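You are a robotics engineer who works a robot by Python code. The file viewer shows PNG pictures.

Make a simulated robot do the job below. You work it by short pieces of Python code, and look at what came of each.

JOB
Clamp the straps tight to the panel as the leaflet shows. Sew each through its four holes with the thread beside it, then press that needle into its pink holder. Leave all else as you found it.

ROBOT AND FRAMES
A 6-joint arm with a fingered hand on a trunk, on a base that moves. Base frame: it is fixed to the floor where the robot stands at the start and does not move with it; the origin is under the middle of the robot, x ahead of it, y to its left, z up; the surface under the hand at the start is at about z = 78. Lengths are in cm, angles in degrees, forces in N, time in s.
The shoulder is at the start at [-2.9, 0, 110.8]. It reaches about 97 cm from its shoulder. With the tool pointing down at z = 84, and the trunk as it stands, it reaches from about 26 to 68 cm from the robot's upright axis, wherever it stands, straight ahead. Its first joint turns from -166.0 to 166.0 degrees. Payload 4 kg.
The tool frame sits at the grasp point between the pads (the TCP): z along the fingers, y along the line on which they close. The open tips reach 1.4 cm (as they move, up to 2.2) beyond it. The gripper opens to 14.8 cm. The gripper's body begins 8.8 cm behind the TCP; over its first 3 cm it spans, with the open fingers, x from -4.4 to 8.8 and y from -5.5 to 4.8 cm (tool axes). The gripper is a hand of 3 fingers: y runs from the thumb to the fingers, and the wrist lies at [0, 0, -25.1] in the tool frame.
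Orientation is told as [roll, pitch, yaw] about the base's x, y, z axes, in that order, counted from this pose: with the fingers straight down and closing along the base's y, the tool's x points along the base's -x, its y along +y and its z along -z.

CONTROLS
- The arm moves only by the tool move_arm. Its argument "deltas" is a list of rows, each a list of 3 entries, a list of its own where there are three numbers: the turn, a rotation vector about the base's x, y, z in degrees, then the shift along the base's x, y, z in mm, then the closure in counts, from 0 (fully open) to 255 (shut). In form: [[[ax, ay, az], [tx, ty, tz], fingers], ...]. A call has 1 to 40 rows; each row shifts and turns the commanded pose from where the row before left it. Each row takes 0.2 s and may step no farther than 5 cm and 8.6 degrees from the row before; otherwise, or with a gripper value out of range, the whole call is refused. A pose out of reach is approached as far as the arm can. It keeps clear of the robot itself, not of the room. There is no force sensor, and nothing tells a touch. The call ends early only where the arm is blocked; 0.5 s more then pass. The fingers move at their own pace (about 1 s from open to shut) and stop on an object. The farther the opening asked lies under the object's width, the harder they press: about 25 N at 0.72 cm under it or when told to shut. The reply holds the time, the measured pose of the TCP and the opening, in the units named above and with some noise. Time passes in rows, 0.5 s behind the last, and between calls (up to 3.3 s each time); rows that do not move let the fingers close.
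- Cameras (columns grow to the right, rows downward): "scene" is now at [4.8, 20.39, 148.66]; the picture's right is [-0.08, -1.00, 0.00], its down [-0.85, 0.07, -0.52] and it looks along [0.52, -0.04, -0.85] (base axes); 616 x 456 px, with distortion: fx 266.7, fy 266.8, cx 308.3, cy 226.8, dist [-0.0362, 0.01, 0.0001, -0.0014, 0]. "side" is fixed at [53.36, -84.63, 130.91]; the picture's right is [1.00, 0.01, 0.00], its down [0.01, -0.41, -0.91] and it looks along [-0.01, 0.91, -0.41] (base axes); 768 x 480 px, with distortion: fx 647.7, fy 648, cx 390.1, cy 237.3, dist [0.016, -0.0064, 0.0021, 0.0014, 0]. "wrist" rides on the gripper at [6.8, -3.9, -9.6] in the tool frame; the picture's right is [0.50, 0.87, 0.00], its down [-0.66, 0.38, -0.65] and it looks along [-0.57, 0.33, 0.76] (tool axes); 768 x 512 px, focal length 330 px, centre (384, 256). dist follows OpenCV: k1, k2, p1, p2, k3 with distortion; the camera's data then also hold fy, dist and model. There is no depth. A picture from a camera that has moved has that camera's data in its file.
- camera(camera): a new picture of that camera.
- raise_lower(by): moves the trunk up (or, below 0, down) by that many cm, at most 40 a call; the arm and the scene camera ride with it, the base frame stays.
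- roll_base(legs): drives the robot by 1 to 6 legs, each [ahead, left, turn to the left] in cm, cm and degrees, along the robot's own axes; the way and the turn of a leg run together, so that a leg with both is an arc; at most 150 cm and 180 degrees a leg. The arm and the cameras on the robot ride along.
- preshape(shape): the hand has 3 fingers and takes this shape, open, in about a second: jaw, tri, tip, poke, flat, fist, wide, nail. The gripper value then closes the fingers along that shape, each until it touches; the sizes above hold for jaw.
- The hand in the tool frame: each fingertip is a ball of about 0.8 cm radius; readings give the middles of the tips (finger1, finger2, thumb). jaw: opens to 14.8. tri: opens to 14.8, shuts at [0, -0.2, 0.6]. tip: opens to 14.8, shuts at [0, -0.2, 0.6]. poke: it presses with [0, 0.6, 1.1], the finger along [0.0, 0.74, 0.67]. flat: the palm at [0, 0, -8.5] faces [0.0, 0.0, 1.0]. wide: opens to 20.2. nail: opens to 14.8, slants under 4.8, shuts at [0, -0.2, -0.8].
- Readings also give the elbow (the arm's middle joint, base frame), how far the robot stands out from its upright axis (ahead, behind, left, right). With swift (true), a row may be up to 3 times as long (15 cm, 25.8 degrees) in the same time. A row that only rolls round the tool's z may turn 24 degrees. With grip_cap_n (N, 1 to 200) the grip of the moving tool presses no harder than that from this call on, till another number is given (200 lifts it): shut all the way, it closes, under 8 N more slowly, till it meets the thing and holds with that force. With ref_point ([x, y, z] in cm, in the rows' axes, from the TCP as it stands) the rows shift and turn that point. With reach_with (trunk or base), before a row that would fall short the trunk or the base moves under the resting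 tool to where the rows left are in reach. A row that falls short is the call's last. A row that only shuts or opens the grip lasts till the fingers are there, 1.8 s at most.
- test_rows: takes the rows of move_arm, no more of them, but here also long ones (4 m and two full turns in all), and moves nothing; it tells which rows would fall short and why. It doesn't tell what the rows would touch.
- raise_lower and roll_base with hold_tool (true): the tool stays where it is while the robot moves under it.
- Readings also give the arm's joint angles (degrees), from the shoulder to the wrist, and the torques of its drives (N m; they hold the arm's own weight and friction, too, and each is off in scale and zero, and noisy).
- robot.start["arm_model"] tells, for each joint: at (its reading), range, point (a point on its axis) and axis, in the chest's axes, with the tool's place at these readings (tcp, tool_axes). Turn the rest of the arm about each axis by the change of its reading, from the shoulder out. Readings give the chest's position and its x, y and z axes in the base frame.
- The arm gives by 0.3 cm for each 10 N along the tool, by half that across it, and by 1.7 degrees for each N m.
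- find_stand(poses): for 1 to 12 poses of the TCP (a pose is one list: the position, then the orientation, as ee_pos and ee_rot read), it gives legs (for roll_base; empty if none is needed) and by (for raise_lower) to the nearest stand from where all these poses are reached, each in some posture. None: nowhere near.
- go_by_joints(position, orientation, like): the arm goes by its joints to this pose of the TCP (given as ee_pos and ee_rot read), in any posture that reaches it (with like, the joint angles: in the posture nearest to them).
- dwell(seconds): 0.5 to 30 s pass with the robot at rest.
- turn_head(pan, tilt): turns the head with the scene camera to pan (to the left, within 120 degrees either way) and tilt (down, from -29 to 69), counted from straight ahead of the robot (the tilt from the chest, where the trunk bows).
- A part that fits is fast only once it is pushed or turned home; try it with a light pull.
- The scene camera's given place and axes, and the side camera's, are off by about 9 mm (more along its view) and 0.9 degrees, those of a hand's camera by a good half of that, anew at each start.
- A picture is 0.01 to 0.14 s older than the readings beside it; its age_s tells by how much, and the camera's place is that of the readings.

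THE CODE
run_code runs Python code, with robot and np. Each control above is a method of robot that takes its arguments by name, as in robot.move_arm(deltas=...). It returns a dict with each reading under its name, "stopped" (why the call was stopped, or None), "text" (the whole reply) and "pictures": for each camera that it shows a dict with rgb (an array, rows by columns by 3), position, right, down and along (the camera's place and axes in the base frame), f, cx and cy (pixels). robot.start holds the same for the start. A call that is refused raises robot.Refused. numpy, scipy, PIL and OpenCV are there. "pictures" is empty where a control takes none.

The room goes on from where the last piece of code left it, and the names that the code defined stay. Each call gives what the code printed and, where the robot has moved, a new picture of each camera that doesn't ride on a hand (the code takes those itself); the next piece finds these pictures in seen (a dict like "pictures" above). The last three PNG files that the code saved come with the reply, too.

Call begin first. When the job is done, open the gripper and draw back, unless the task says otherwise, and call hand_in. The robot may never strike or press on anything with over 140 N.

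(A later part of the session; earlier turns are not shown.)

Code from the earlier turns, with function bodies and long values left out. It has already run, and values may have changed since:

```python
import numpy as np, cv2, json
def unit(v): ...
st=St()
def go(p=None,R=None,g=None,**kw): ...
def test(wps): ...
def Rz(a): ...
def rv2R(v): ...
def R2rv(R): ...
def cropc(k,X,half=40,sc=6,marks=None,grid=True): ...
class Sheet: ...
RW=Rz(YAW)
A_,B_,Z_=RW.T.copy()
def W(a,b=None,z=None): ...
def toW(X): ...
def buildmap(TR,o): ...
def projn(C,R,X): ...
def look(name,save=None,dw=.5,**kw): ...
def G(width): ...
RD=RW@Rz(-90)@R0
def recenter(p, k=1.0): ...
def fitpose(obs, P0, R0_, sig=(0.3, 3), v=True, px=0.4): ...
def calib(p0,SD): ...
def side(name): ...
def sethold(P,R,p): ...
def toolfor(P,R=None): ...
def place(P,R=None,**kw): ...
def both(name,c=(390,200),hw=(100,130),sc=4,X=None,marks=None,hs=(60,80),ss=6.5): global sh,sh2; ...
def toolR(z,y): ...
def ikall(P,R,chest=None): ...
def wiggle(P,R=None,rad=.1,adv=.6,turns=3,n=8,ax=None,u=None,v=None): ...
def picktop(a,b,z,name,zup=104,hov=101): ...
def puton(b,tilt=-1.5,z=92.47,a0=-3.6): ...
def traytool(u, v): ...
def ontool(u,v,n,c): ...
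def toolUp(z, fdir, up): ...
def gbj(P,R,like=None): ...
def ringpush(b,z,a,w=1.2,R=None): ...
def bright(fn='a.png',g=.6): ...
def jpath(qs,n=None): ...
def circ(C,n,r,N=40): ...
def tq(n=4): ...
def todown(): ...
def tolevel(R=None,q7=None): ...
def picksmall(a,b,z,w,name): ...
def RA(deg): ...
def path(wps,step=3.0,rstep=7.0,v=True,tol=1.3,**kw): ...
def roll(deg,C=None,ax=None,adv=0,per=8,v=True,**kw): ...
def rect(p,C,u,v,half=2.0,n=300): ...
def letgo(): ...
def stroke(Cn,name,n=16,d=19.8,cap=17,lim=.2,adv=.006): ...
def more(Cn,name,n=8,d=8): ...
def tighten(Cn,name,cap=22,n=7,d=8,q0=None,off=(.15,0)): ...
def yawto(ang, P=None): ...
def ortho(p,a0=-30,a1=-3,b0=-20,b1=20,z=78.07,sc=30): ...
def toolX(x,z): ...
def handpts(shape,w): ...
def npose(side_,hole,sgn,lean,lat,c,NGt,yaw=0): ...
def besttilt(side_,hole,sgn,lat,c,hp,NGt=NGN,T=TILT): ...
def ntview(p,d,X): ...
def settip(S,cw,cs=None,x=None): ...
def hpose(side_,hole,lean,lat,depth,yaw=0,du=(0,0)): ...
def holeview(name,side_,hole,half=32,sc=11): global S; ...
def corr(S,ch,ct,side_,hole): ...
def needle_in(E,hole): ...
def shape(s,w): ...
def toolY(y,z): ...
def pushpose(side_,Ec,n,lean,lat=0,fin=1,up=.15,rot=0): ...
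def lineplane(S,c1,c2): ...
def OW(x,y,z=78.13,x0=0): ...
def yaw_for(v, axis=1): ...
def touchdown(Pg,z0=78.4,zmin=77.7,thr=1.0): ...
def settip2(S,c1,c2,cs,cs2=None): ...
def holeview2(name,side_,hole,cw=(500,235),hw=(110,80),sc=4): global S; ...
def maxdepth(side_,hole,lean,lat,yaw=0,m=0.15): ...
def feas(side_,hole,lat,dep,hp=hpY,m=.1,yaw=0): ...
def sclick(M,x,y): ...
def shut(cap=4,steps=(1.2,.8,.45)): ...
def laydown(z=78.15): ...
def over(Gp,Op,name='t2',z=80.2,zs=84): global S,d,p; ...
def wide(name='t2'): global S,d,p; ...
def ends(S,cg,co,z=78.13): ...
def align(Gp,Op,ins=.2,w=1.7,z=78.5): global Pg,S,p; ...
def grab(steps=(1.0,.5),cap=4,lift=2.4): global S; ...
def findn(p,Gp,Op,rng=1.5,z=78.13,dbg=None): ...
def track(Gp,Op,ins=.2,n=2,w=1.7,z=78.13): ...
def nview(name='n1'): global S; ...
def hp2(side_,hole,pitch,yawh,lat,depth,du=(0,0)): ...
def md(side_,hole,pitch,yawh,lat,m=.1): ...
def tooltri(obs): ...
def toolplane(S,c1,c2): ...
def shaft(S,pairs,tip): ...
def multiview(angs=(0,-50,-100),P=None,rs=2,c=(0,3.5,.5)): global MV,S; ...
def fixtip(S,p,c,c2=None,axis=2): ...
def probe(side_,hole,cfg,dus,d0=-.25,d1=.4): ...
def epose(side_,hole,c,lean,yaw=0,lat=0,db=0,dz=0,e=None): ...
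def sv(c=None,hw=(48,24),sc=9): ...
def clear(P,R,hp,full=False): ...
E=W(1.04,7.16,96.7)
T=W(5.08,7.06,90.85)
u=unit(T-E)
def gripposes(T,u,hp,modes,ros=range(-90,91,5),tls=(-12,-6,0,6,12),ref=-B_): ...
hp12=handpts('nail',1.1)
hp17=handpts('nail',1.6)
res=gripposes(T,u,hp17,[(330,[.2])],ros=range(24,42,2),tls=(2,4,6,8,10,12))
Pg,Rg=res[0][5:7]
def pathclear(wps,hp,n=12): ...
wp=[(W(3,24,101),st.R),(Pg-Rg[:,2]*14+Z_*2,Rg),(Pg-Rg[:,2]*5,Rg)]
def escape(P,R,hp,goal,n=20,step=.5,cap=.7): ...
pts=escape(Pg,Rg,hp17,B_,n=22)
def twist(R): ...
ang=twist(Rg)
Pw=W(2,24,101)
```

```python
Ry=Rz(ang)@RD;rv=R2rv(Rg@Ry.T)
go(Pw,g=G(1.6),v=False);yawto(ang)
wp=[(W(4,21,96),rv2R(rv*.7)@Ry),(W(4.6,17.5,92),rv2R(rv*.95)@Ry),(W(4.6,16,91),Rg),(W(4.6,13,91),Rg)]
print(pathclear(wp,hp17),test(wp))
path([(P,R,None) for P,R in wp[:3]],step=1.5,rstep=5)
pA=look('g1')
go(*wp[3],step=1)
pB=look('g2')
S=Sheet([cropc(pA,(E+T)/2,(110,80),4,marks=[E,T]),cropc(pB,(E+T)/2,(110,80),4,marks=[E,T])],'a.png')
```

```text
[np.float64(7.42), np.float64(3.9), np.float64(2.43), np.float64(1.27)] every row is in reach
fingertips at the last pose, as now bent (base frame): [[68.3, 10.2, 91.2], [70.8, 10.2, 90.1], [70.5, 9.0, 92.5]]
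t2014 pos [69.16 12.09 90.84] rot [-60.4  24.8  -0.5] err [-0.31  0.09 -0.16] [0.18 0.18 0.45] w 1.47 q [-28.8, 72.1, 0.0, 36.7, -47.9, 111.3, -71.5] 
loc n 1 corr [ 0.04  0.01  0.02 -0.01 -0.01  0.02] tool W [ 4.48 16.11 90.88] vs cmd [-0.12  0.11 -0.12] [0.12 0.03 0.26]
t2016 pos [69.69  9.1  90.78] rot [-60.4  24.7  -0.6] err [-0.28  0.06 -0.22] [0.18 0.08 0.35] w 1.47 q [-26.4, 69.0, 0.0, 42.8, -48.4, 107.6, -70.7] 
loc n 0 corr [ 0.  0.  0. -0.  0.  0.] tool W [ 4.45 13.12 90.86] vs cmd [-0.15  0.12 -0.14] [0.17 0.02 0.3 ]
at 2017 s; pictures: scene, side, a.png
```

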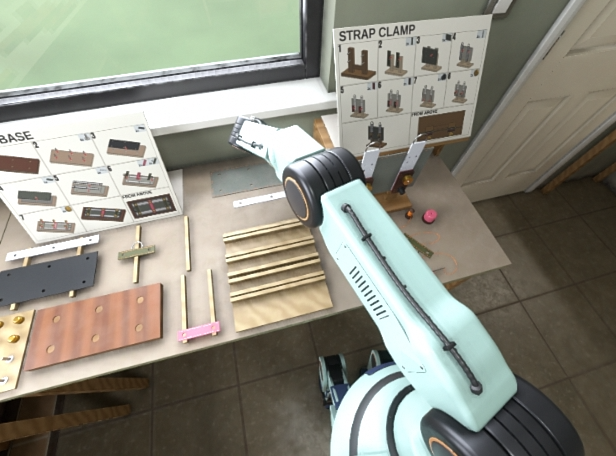

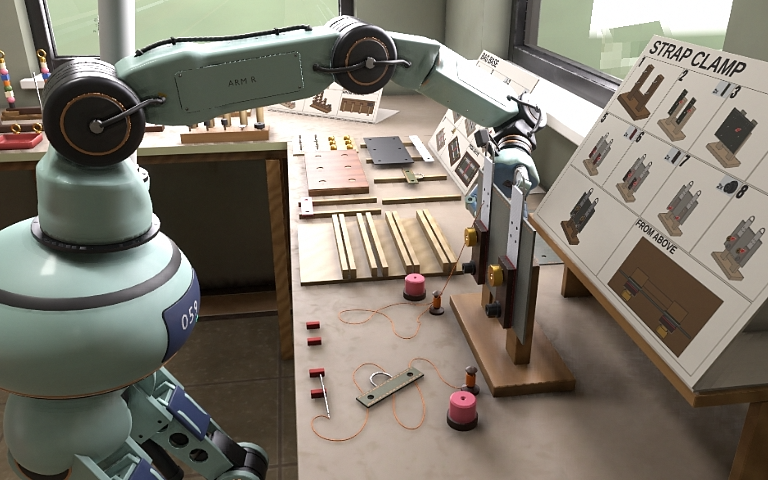

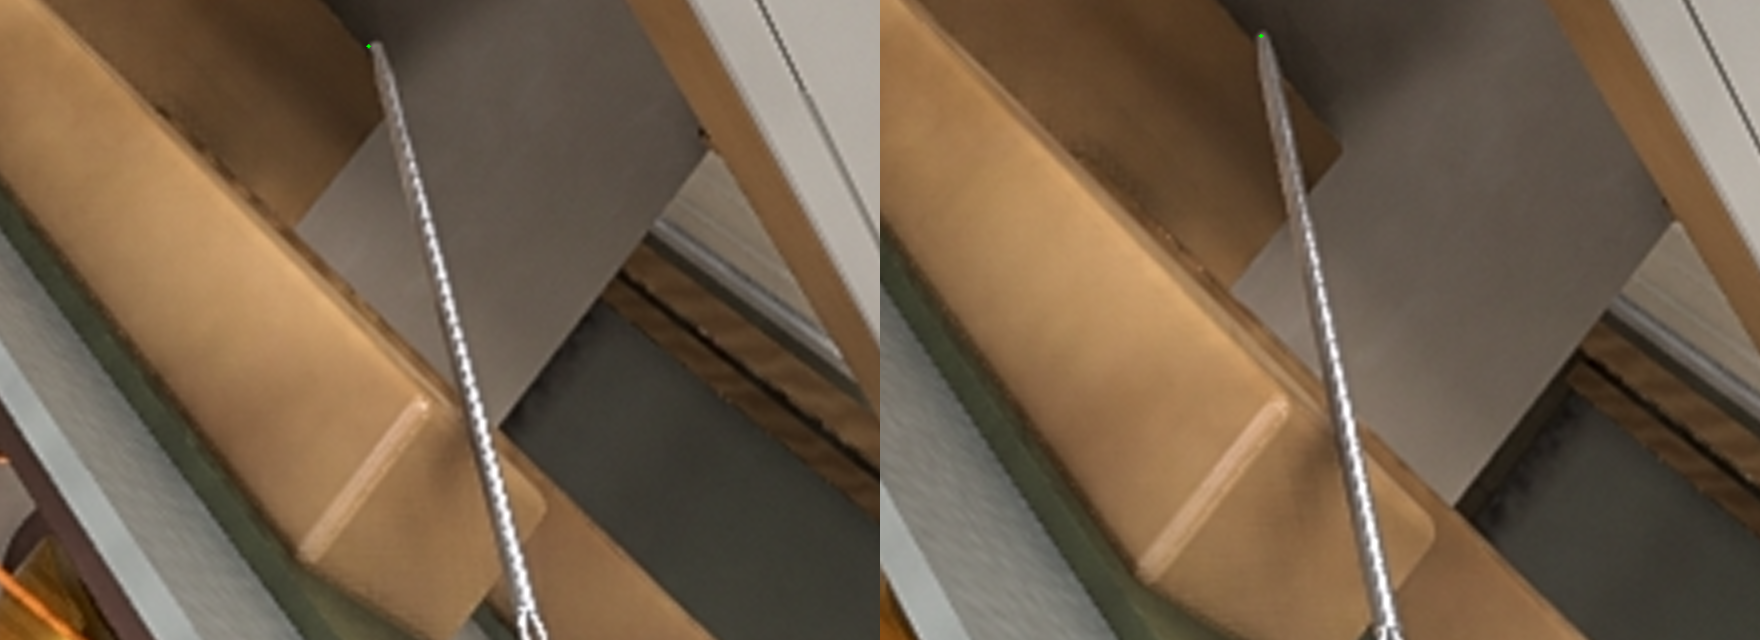

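```python
print(toW(st.p))
off=pB['TP']-pB['cp'];print(off@RW)
go(W(4.6,9.5,91)-off,Rg,step=.7,v=False);pA=look('g3')
go(Pg-Rg[:,2]*1.0-off,Rg,step=.4,v=False);pB=look('g4');print('tip in tool',pB['TR'].T@(T-pB['TP']),st.last['fingertips'])
S=Sheet([cropc(pA,T-u*1.5,(110,80),4,marks=[E,T]),cropc(pB,T-u*1.5,(110,80),4,marks=[E,T])],'a.png')
```

```text
[ 4.6 13.  91. ]
[-0.15  0.12 -0.14]
loc n 1 corr [ 0.05  0.04  0.    0.   -0.01  0.02] tool W [ 4.58  9.54 91.06] vs cmd [-0.17  0.16 -0.08] [0.11 0.03 0.29]
loc n 0 corr [0. 0. 0. 0. 0. 0.] tool W [ 5.16  7.46 91.33] vs cmd [-0.19 -0.02 -0.11] [0.15 0.03 0.29]
tip in tool [-0.19  0.18  0.57] [[1.43, 0.76, -0.8], [-1.3, 0.83, -0.77], [0.04, -1.64, -0.84]]
at 2025 s; pictures: scene, side, a.png
```

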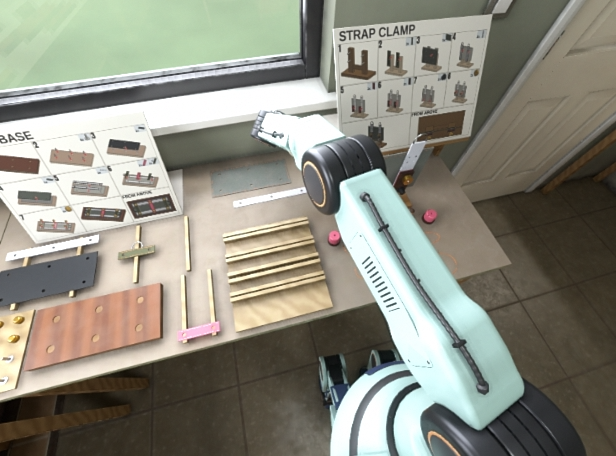

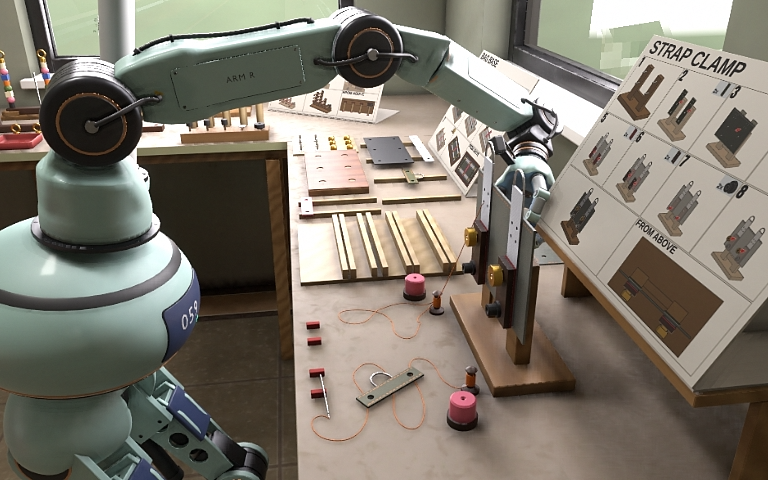

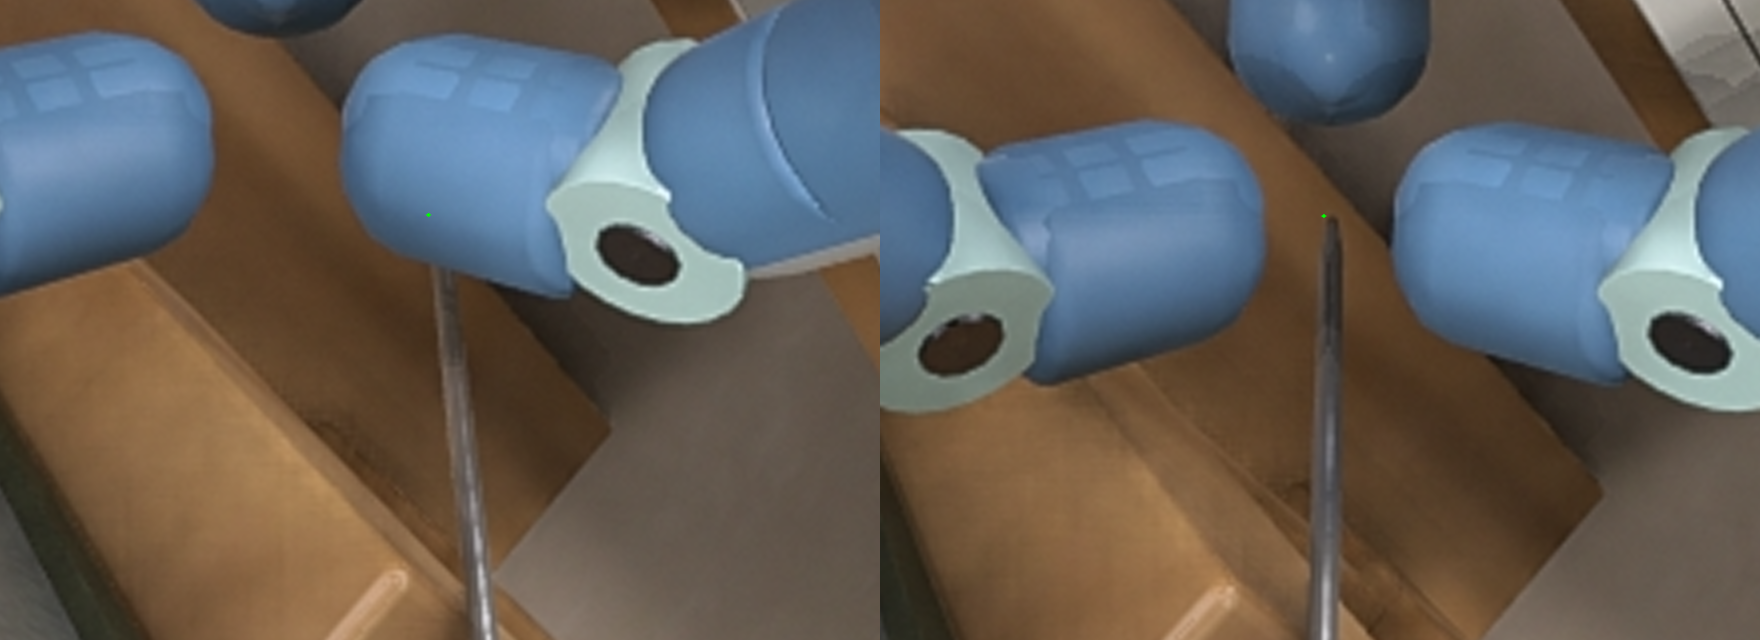

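```python
print('dir in tool',Rg.T@(-u));t0=tq(2)
go(st.p+Rg[:,2]*.88-u*.08,step=.2,v=False);print(tq(2)-t0)
pA=look('g5');print('tip in tool',pA['TR'].T@(T-pA['TP']),st.last['fingertips'])
S=Sheet([cropc(pA,T-u*1.5,(110,80),6,marks=[E,T])],'a.png')
```

```text
dir in tool [ 0.85 -0.49 -0.17]
[0.15 0.27 0.27 0.27 0.01 0.04 0.01]
loc n 0 corr [0. 0. 0. 0. 0. 0.] tool W [ 4.79  6.8  90.99] vs cmd [-0.2   0.05 -0.12] [0.12 0.06 0.23]
tip in tool [-0.28  0.17 -0.25] [[1.43, 0.76, -0.8], [-1.3, 0.83, -0.77], [0.04, -1.64, -0.84]]
at 2033 s; pictures: scene, side, a.png
```

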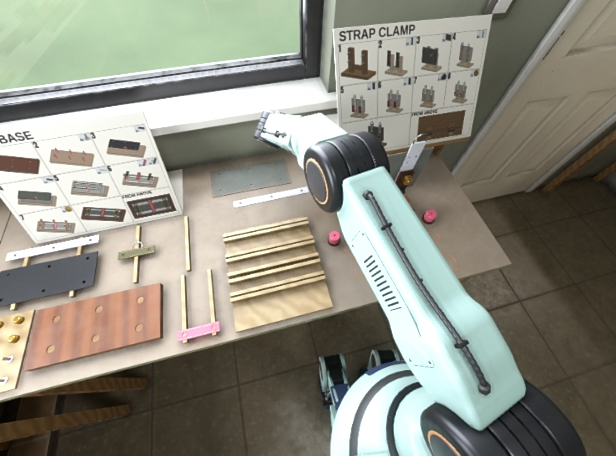

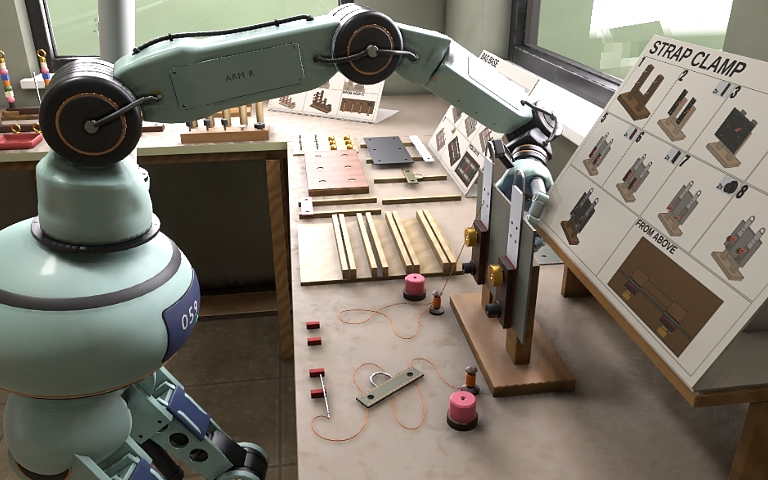

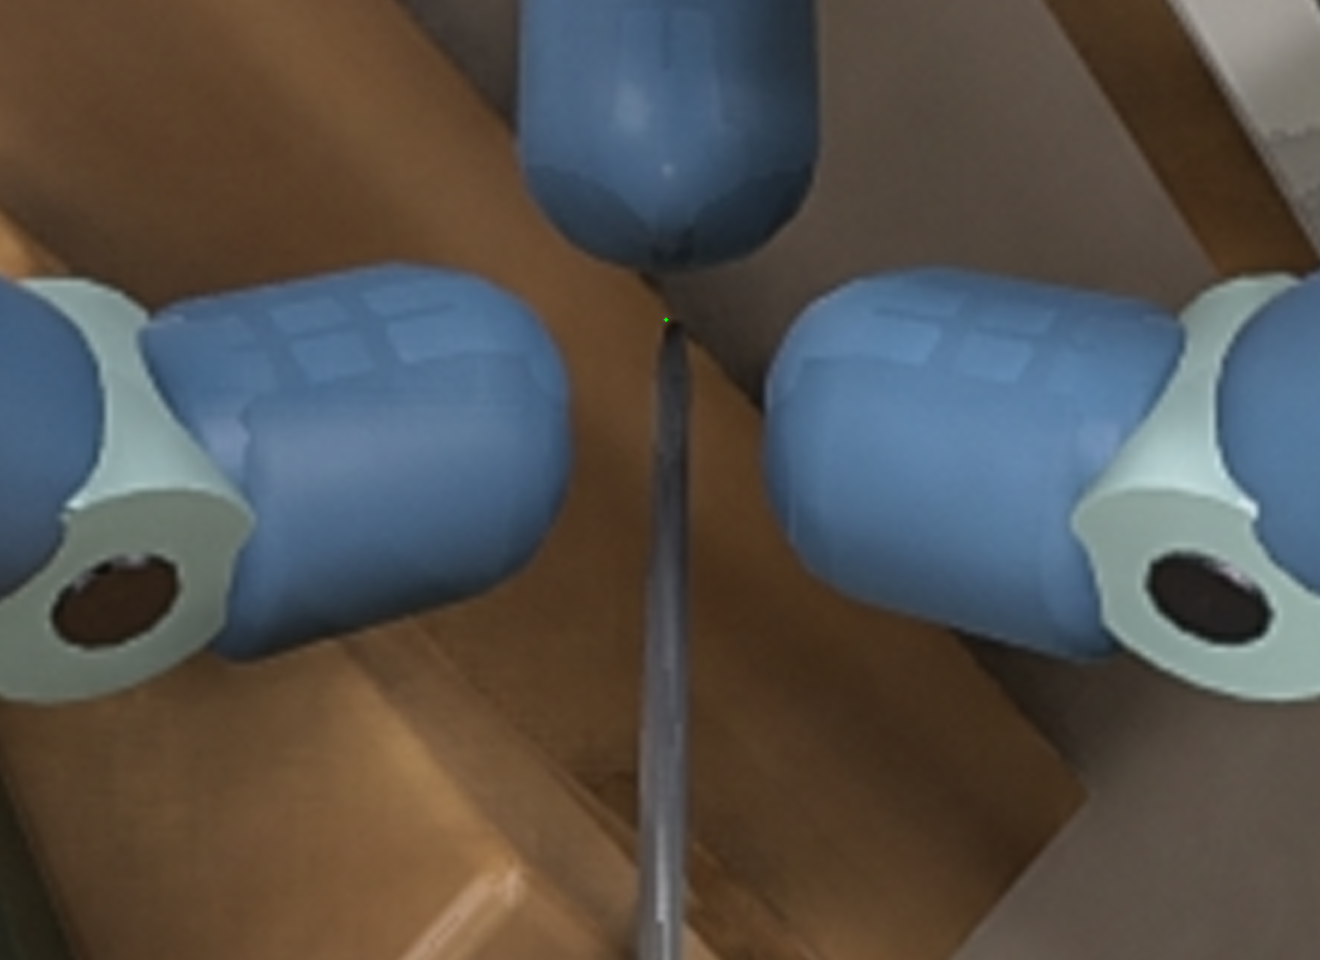

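```python
shut(5,(.9,.45));tq(2);pA=look('g6');print(st.last['fingertips'])
go(W(4.75,8.7,91.1),step=.3,v=False);pB=look('g7');print(st.last['fingertips'])
S=Sheet([cropc(pA,(385,150),(220,160),2),cropc(pB,(385,150),(220,160),2)],'a.png')
```

```text
0.02 [[0.6, 0.45, -0.71], [-0.68, 0.37, -0.87], [-0.03, -0.85, -0.82]]
loc n 0 corr [ 0.01  0.   -0.    0.   -0.    0.  ] tool W [ 4.79  6.81 90.99] vs cmd [-0.19  0.06 -0.13] [0.11 0.07 0.23]
[[0.65, 0.28, -0.8], [-0.63, 0.46, -0.82], [-0.06, -0.72, -0.65]]
loc n 0 corr [0. 0. 0. 0. 0. 0.] tool W [ 4.54  8.75 91.01] vs cmd [-0.21  0.05 -0.09] [0.13 0.06 0.22]
[[0.65, 0.28, -0.8], [-0.63, 0.46, -0.82], [-0.06, -0.72, -0.65]]
at 2043 s; pictures: scene, side, a.png
```

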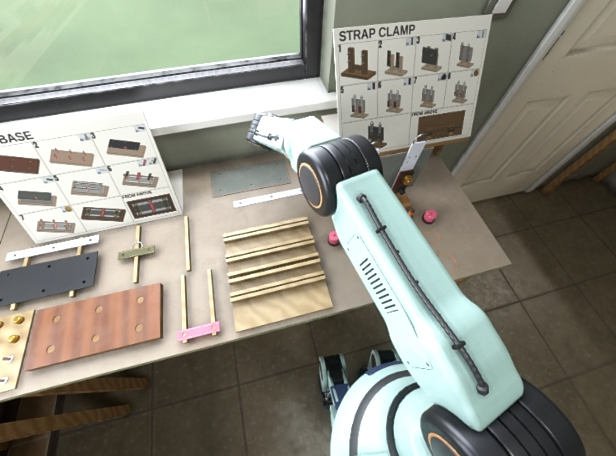

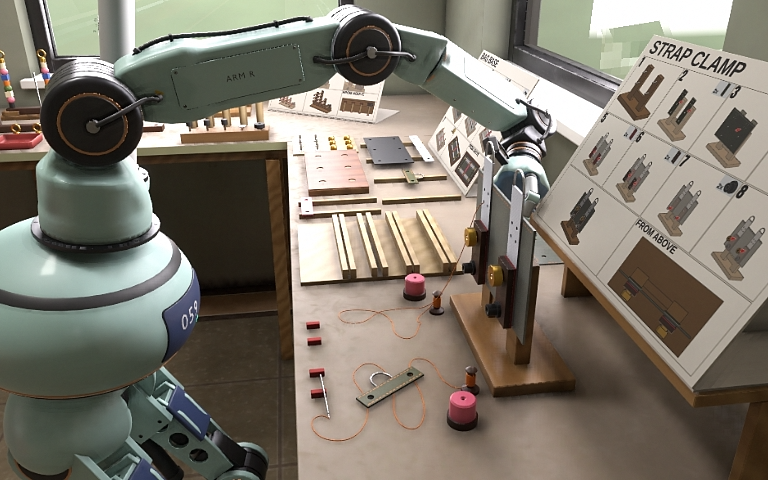

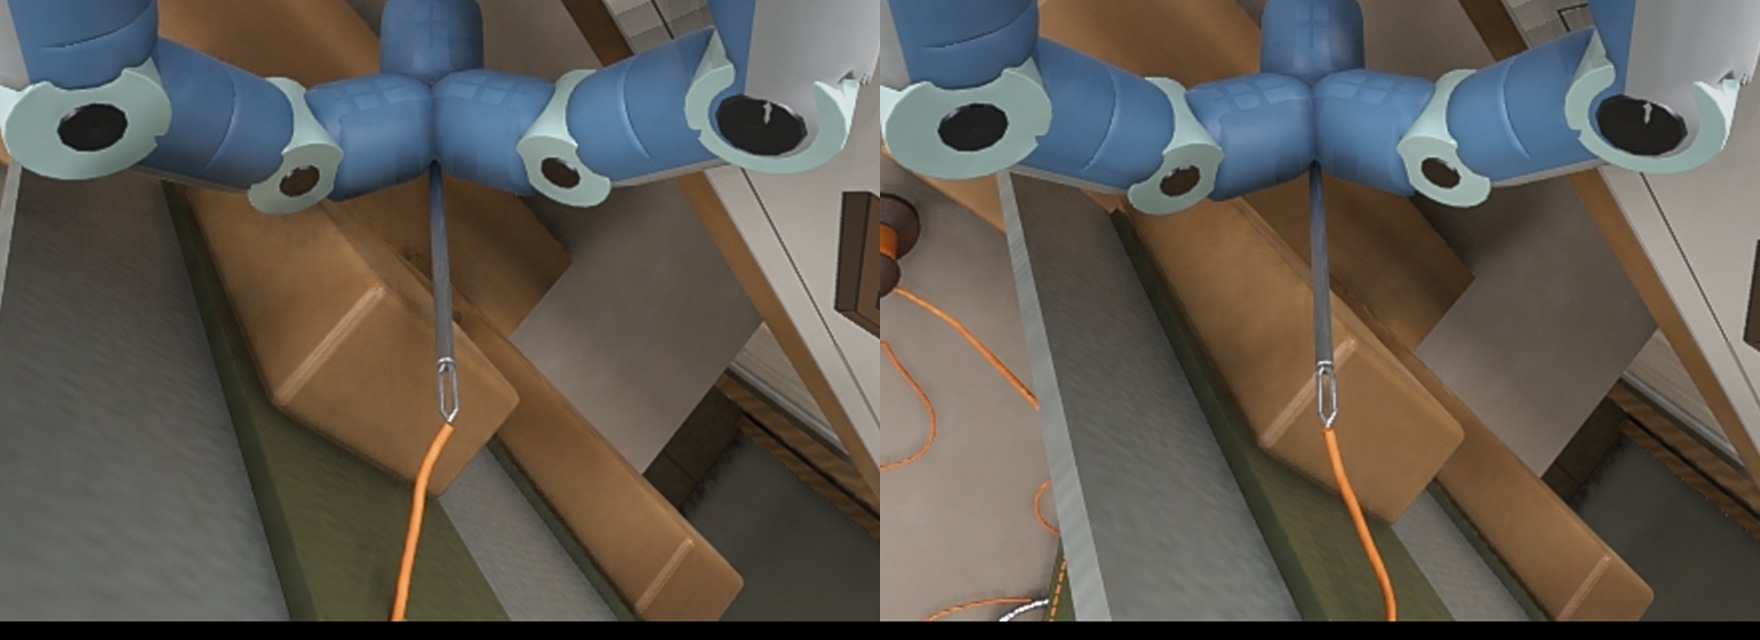

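```python
go(W(4.7,16,91.2),step=.6,v=False);pA=look('g8')
path([(W(4.6,17.5,92),rv2R(rv*.95)@Ry,None),(W(4,21,96),rv2R(rv*.7)@Ry,None),(W(3.5,25,100),rv2R(rv*.3)@Rz(115)@RD,None),(W(3,28,101),Rz(135)@RD,None)],step=.6,rstep=2.5)
pB=look('g9');d=side('g9s');print(st.last['fingertips'])
S=Sheet([cropc(pA,(385,150),(220,160),2),cropc(pB,(385,150),(220,160),2),cropc(d,W(-9,8,88),(110,80),4)],'a.png',2)
```

```text
loc n 1 corr [ 0.01  0.02 -0.01  0.    0.    0.01] tool W [ 4.46 16.17 91.04] vs cmd [-0.24  0.17 -0.16] [0.12 0.04 0.22]
t2055 pos [ 65.36  23.79 100.89] rot [ 0.  -0.2 54.9] err [-0.55  0.22 -0.11] [ 0.16 -0.12  0.35] w 0.02 q [-25.6, 28.4, 0.0, 81.9, -4.0, 62.1, -117.8] 
loc n 3 corr [-0.04  0.03 -0.02 -0.    0.02  0.04] tool W [  2.66  28.2  100.92] vs cmd [-0.34  0.2  -0.08] [ 0.15 -0.07  0.28]
[[0.65, 0.28, -0.8], [-0.63, 0.46, -0.82], [0.03, -0.76, -0.78]]
at 2055 s; pictures: scene, side, a.png
```

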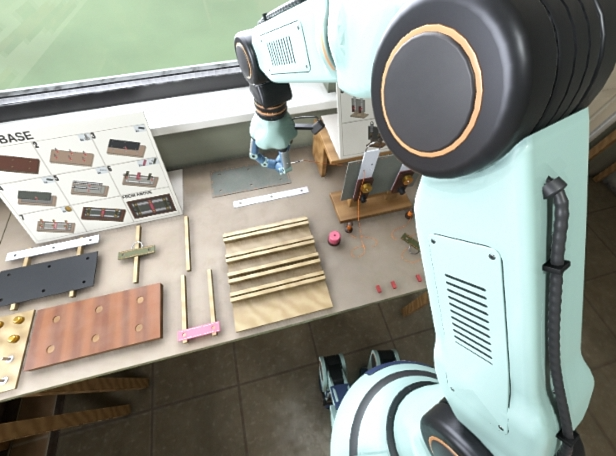

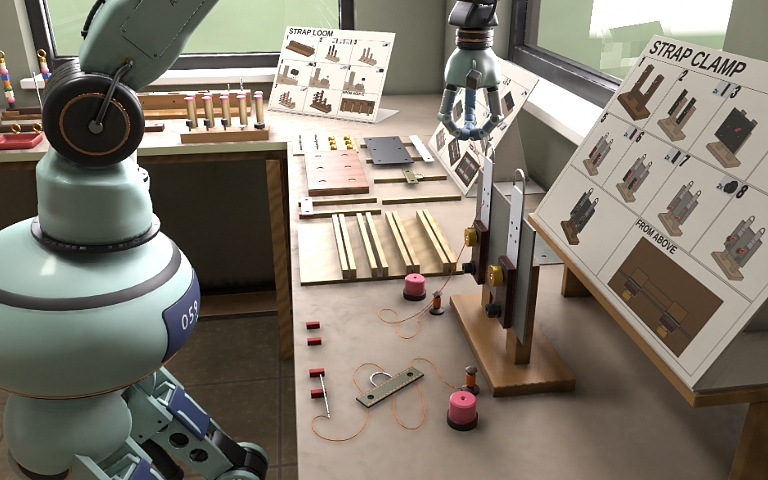

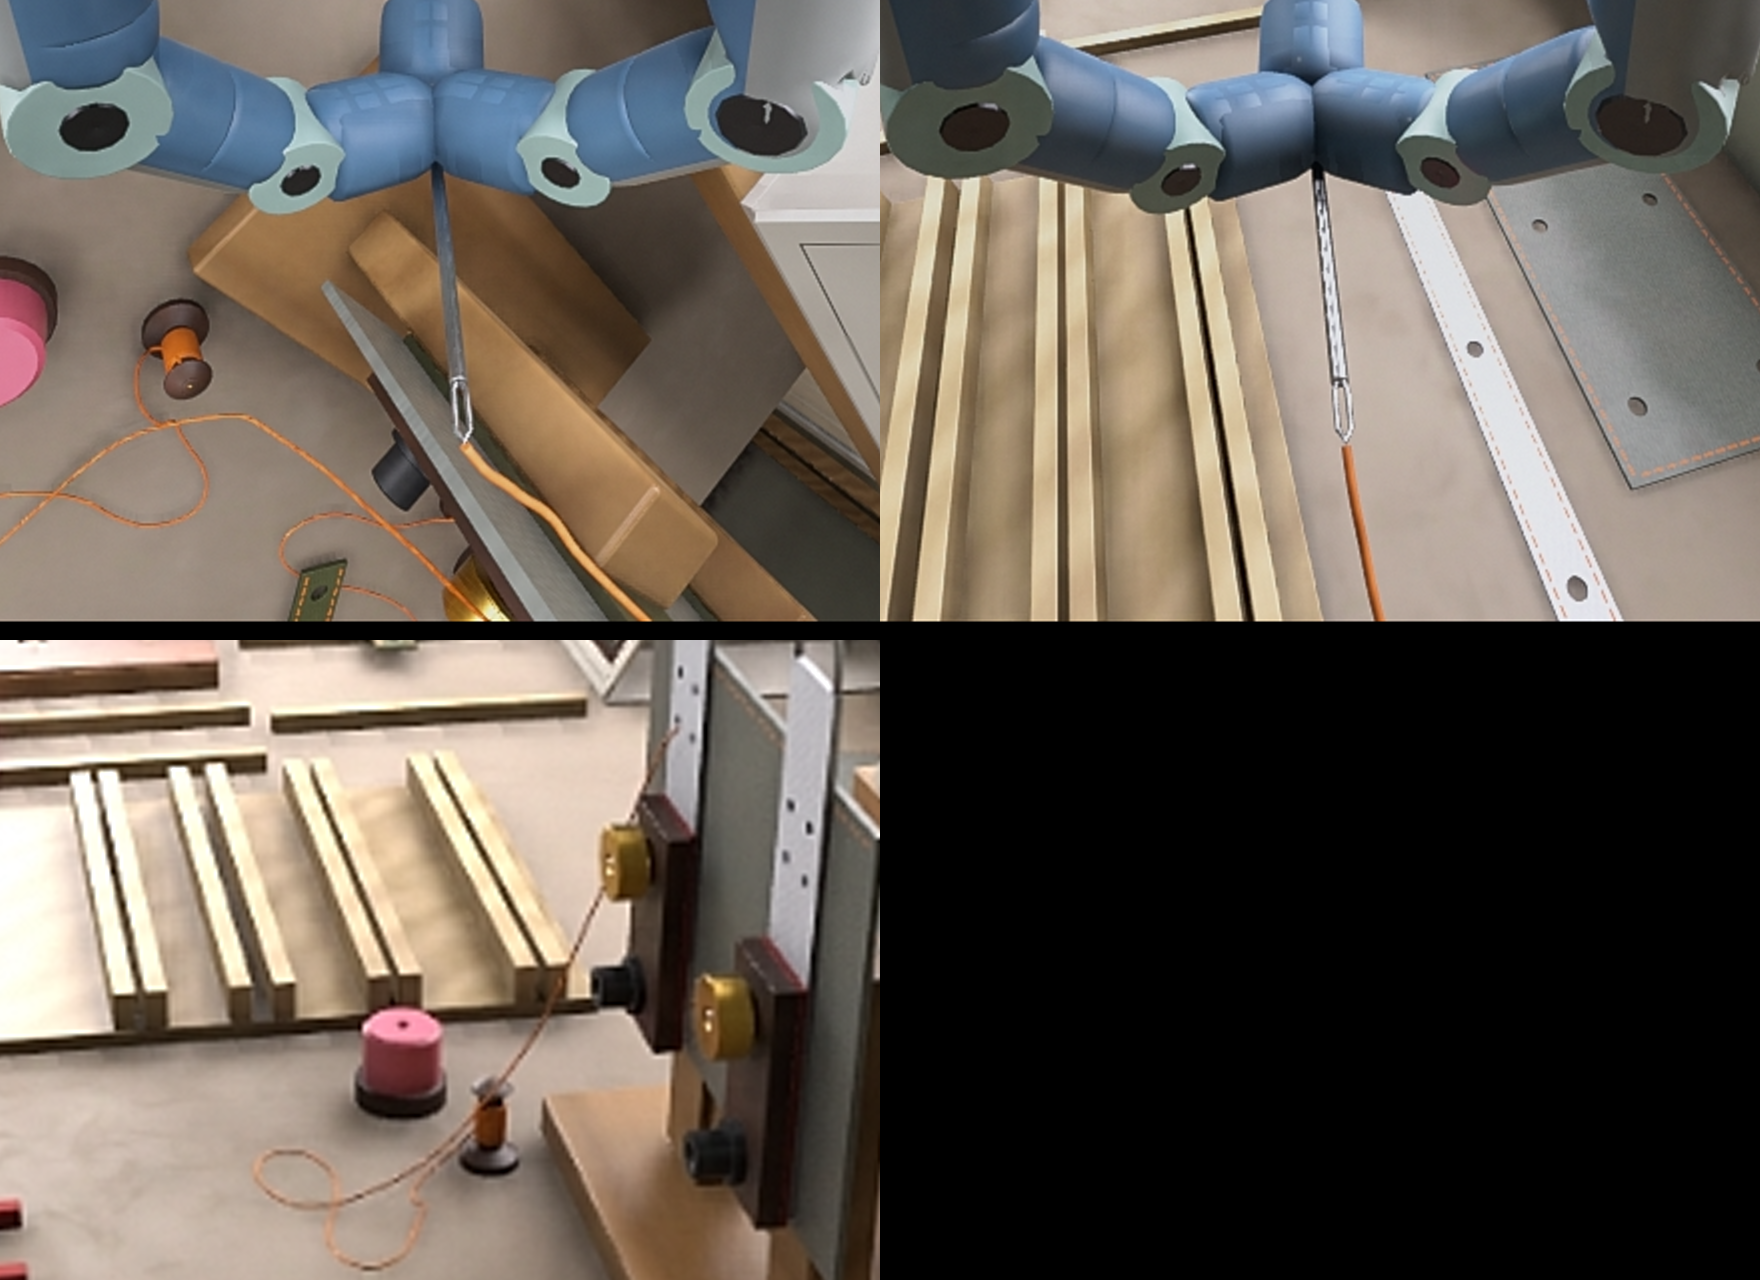

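```python
Rp=Rz(148)@RD
print(test([(W(2.5,40,104),Rp),(W(2,50,107),Rp),(W(2,56,108),Rp),(W(2,60,108),Rp)]))
fr=[]
for q in [(2.5,38,104),(2.2,46,106)]:
    go(W(*q),Rp,step=.8,rstep=2,v=False);d=side('s');fr.append(cropc(d,W(-9,8,88),(110,80),4))
pB=look('g9',v=False);fr.append(cropc(pB,(385,150),(220,160),2))
S=Sheet(fr,'a.png',2)
```

```text
would fall short: row 3, 4 (row 3: the arm is stretched; short by 0.5 cm and 0.0 degrees; the last pose is in reach with the trunk moved by 5.0 cm; with reach_with the robot looks for a place from which the rows are in reach)
fingertips at the last pose, as now bent (base frame): [[58.7, 54.5, 108.6], [59.1, 55.7, 108.6], [59.9, 54.8, 108.6]]
at 2062 s; pictures: scene, side, a.png
```

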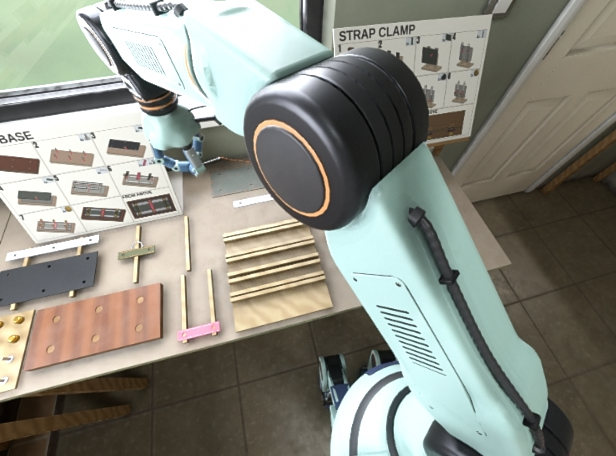

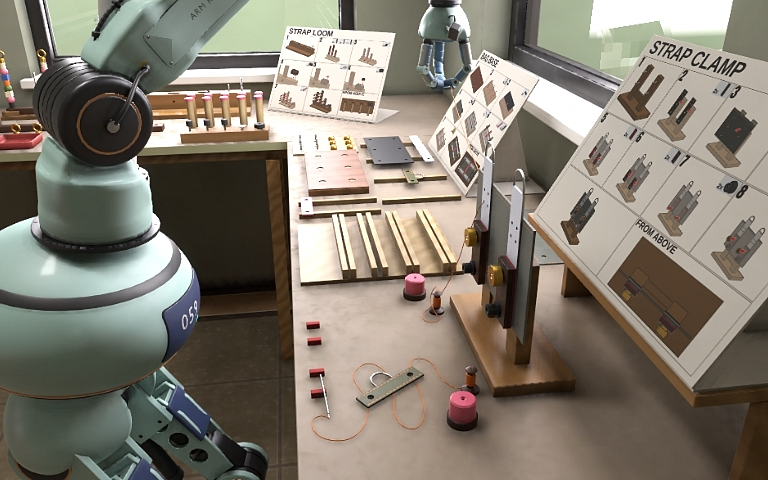

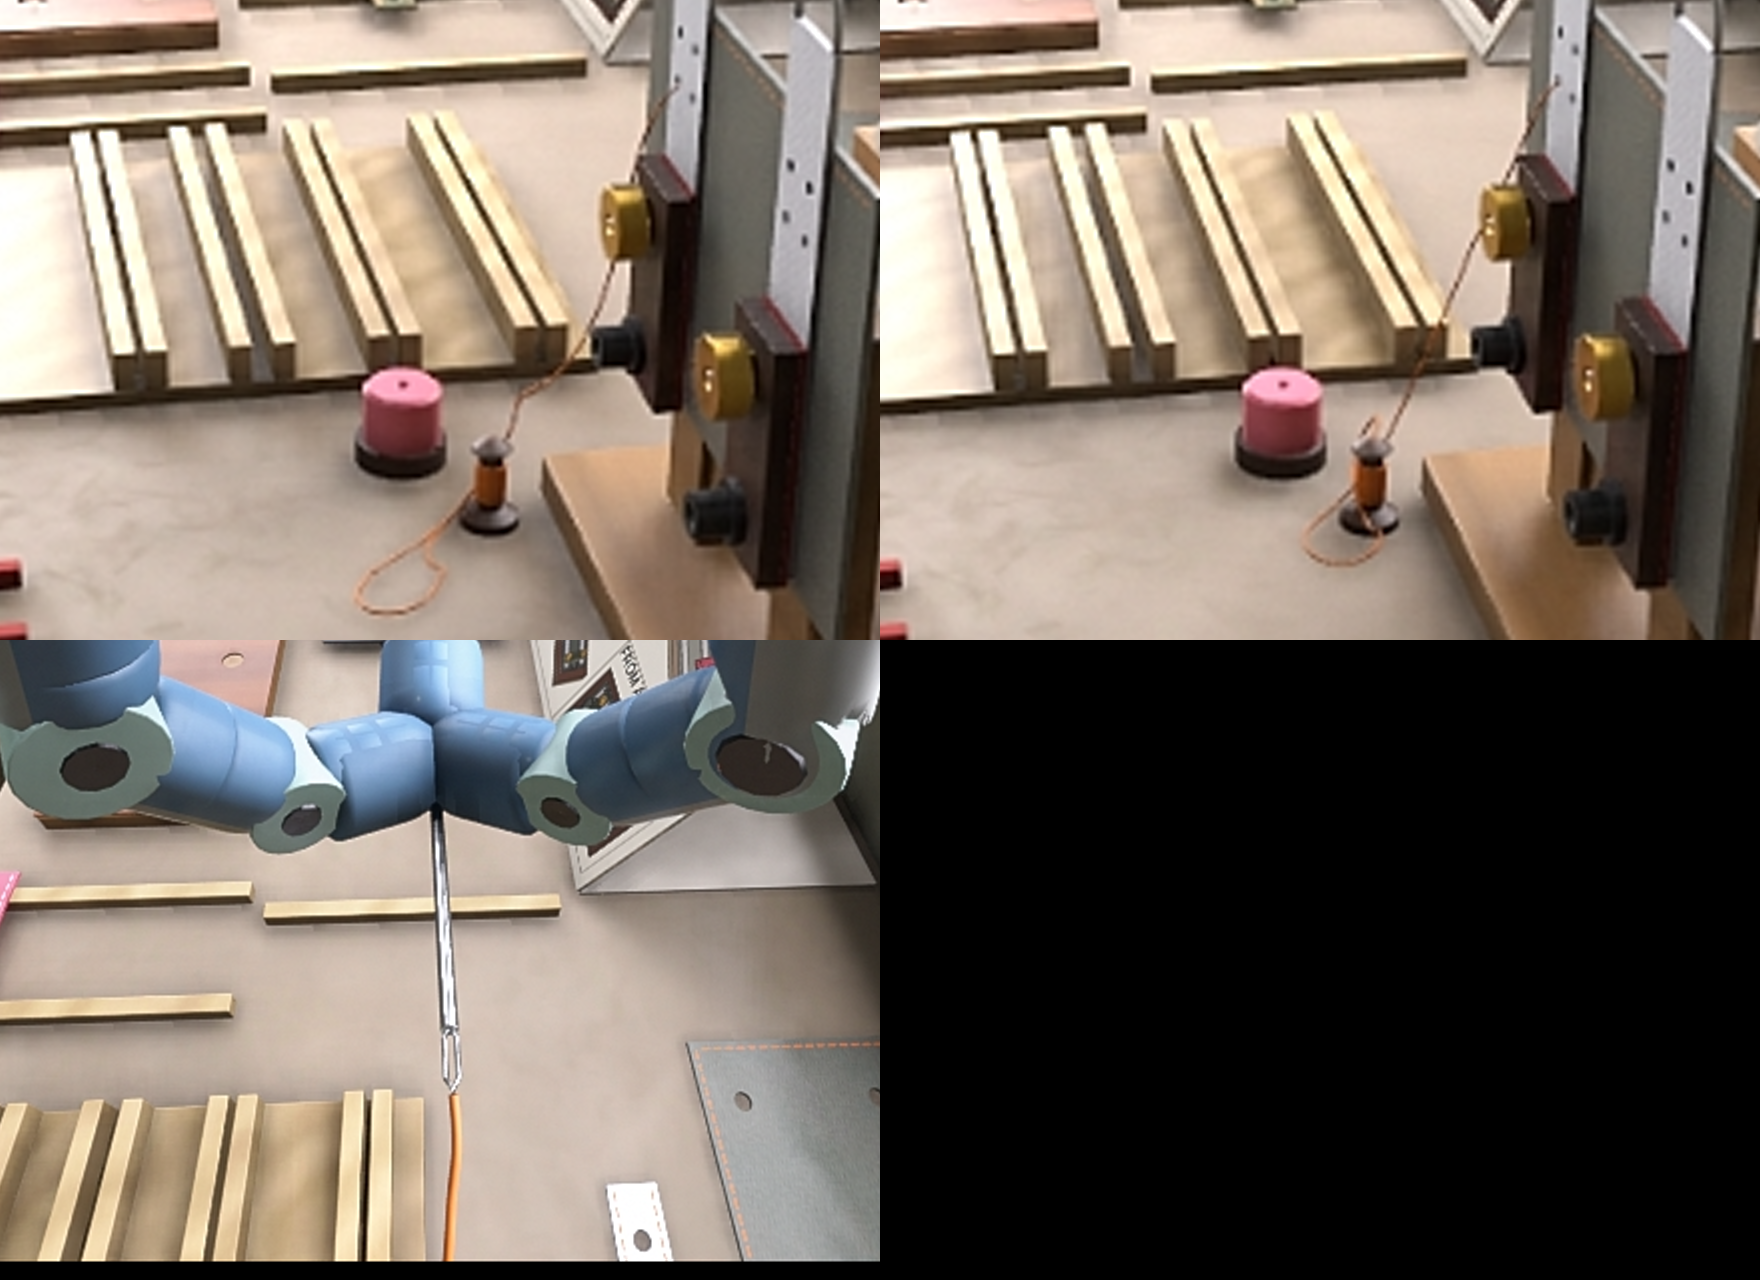

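```python
print(test([(W(2,52,102),Rp),(W(2,56,100),Rp),(W(2,60,98),Rp),(W(2,63,98),Rp)]))
fr=[]
for q in [(2,49.5,104),(2,52.5,102),(2,55,100)]:
    go(W(*q),Rp,step=.6,v=False);d=side('s');fr.append(cropc(d,W(-5,9,86),(55,53.33),6))
pB=look('g9',v=False);fr.append(cropc(pB,(385,150),(165,160),2))
S=Sheet([(cv2.resize(f[0],(660,640)),f[1],f[2]) for f in fr],'a.png',2)
```

```text
would fall short: row 3, 4 (row 3: the arm is stretched; short by 0.6 cm and 0.0 degrees; no clear posture reaches the last pose from here; it does with the base 7.1 cm ahead and 7.1 to the left; it does with the tool turned by [28.0, -11.0, 0.0] degrees about the base axes; with reach_with the robot looks for a place from which the rows are in reach)
fingertips at the last pose, as now bent (base frame): [[58.3, 57.4, 98.5], [58.7, 58.7, 98.5], [59.5, 57.7, 98.5]]
at 2069 s; pictures: scene, side, a.png
```

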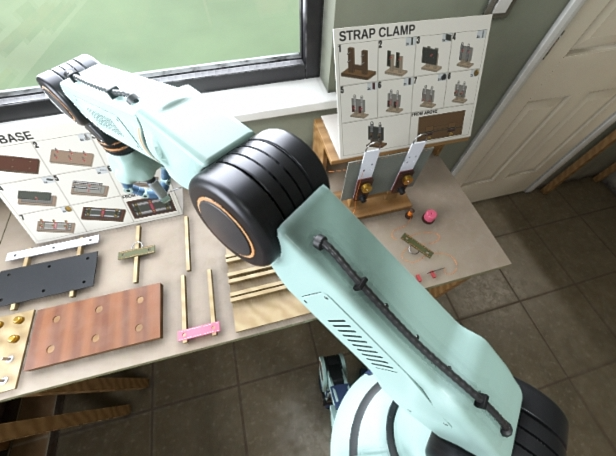

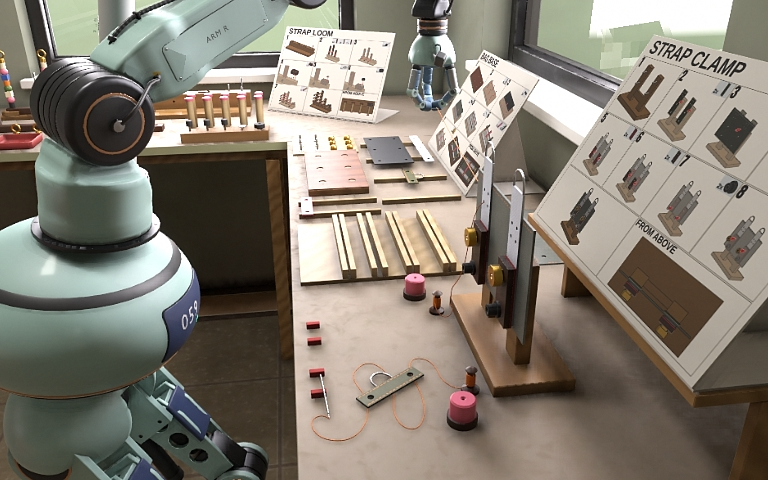

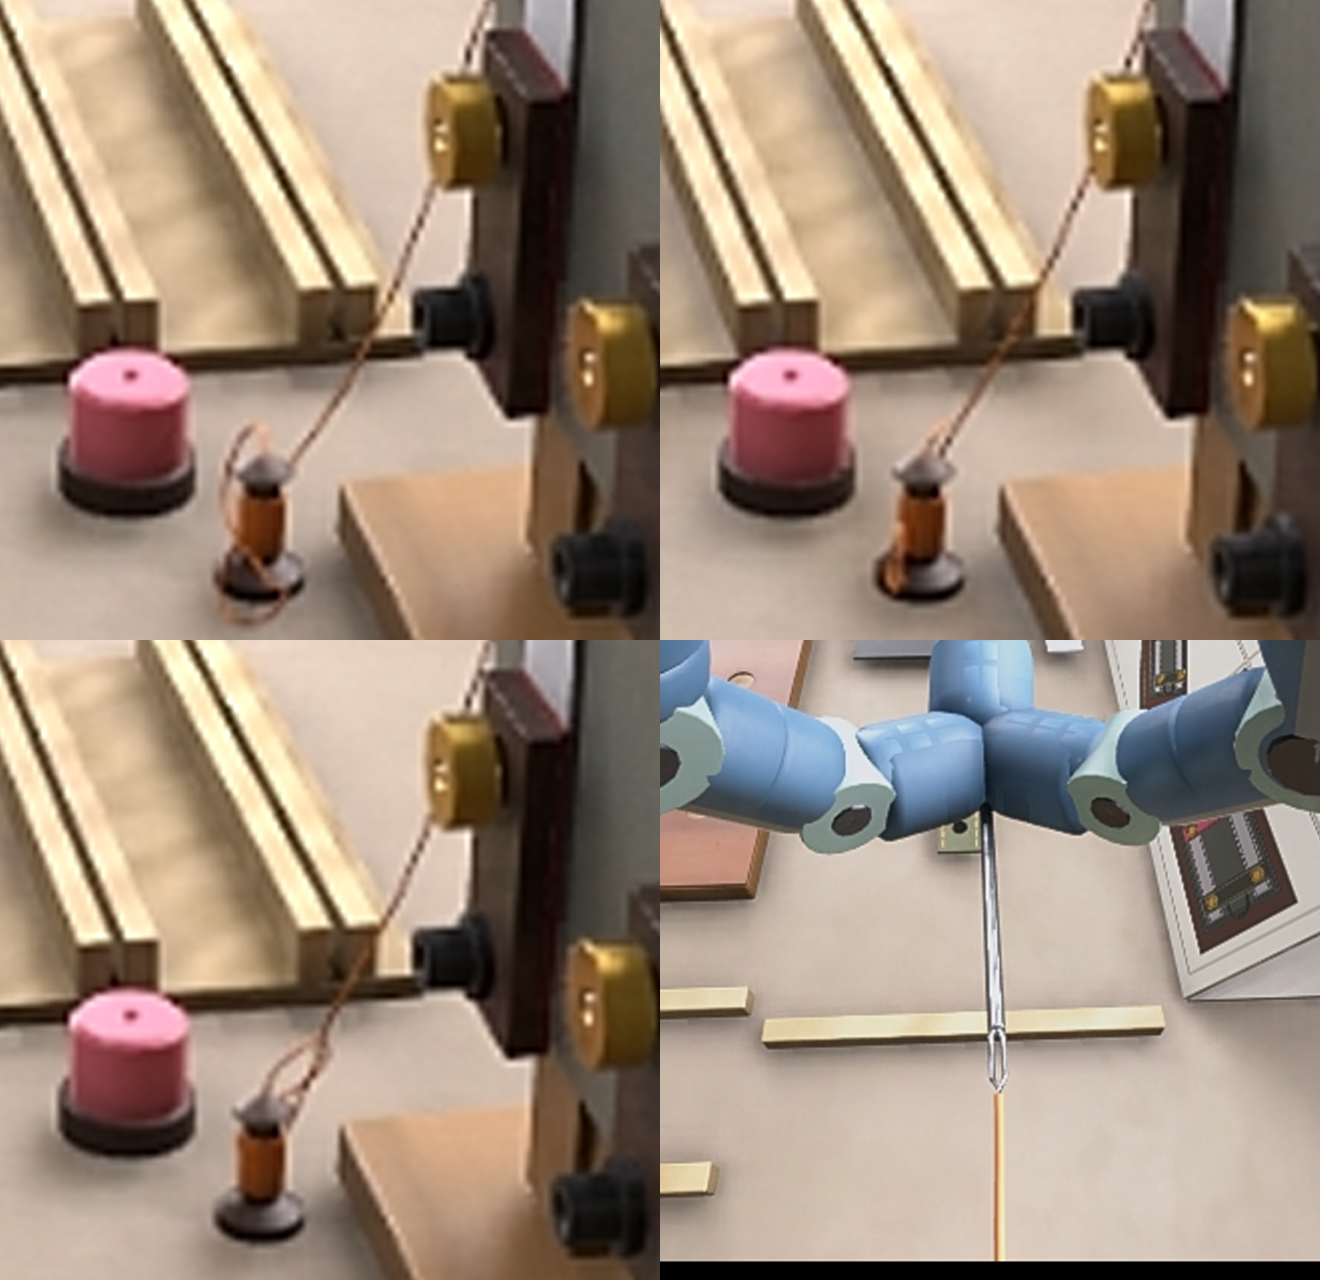

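```python
fr=[];t0=tq(3)
for q in [(2,56,99.6),(2,57,99.2),(2,58,98.8)]:
    go(W(*q),Rp,step=.3,v=False);t=tq(2)-t0;print(np.round(t,2),st.last['fingertips']);d=side('s');fr.append(cropc(d,W(-5,9,84),(33,32),10))
    if abs(t[4])+abs(t[5])>.25: break
pB=look('g9',v=False);fr.append(cropc(pB,(385,150),(165,160),2))
S=Sheet(fr,'a.png',2)
```

```text
[-0.01 -0.29  0.1   0.15  0.01  0.    0.01] [[0.65, 0.28, -0.8], [-0.62, 0.43, -0.77], [0.03, -0.76, -0.78]]
[-0.26 -0.78 -0.07  0.1  -0.03  0.03 -0.03] [[0.65, 0.28, -0.8], [-0.62, 0.43, -0.77], [0.03, -0.76, -0.78]]
[-0.45 -1.09  0.09  0.23 -0.03 -0.   -0.03] [[0.65, 0.28, -0.8], [-0.62, 0.43, -0.77], [0.03, -0.76, -0.78]]
at 2079 s; pictures: scene, side, a.png
```

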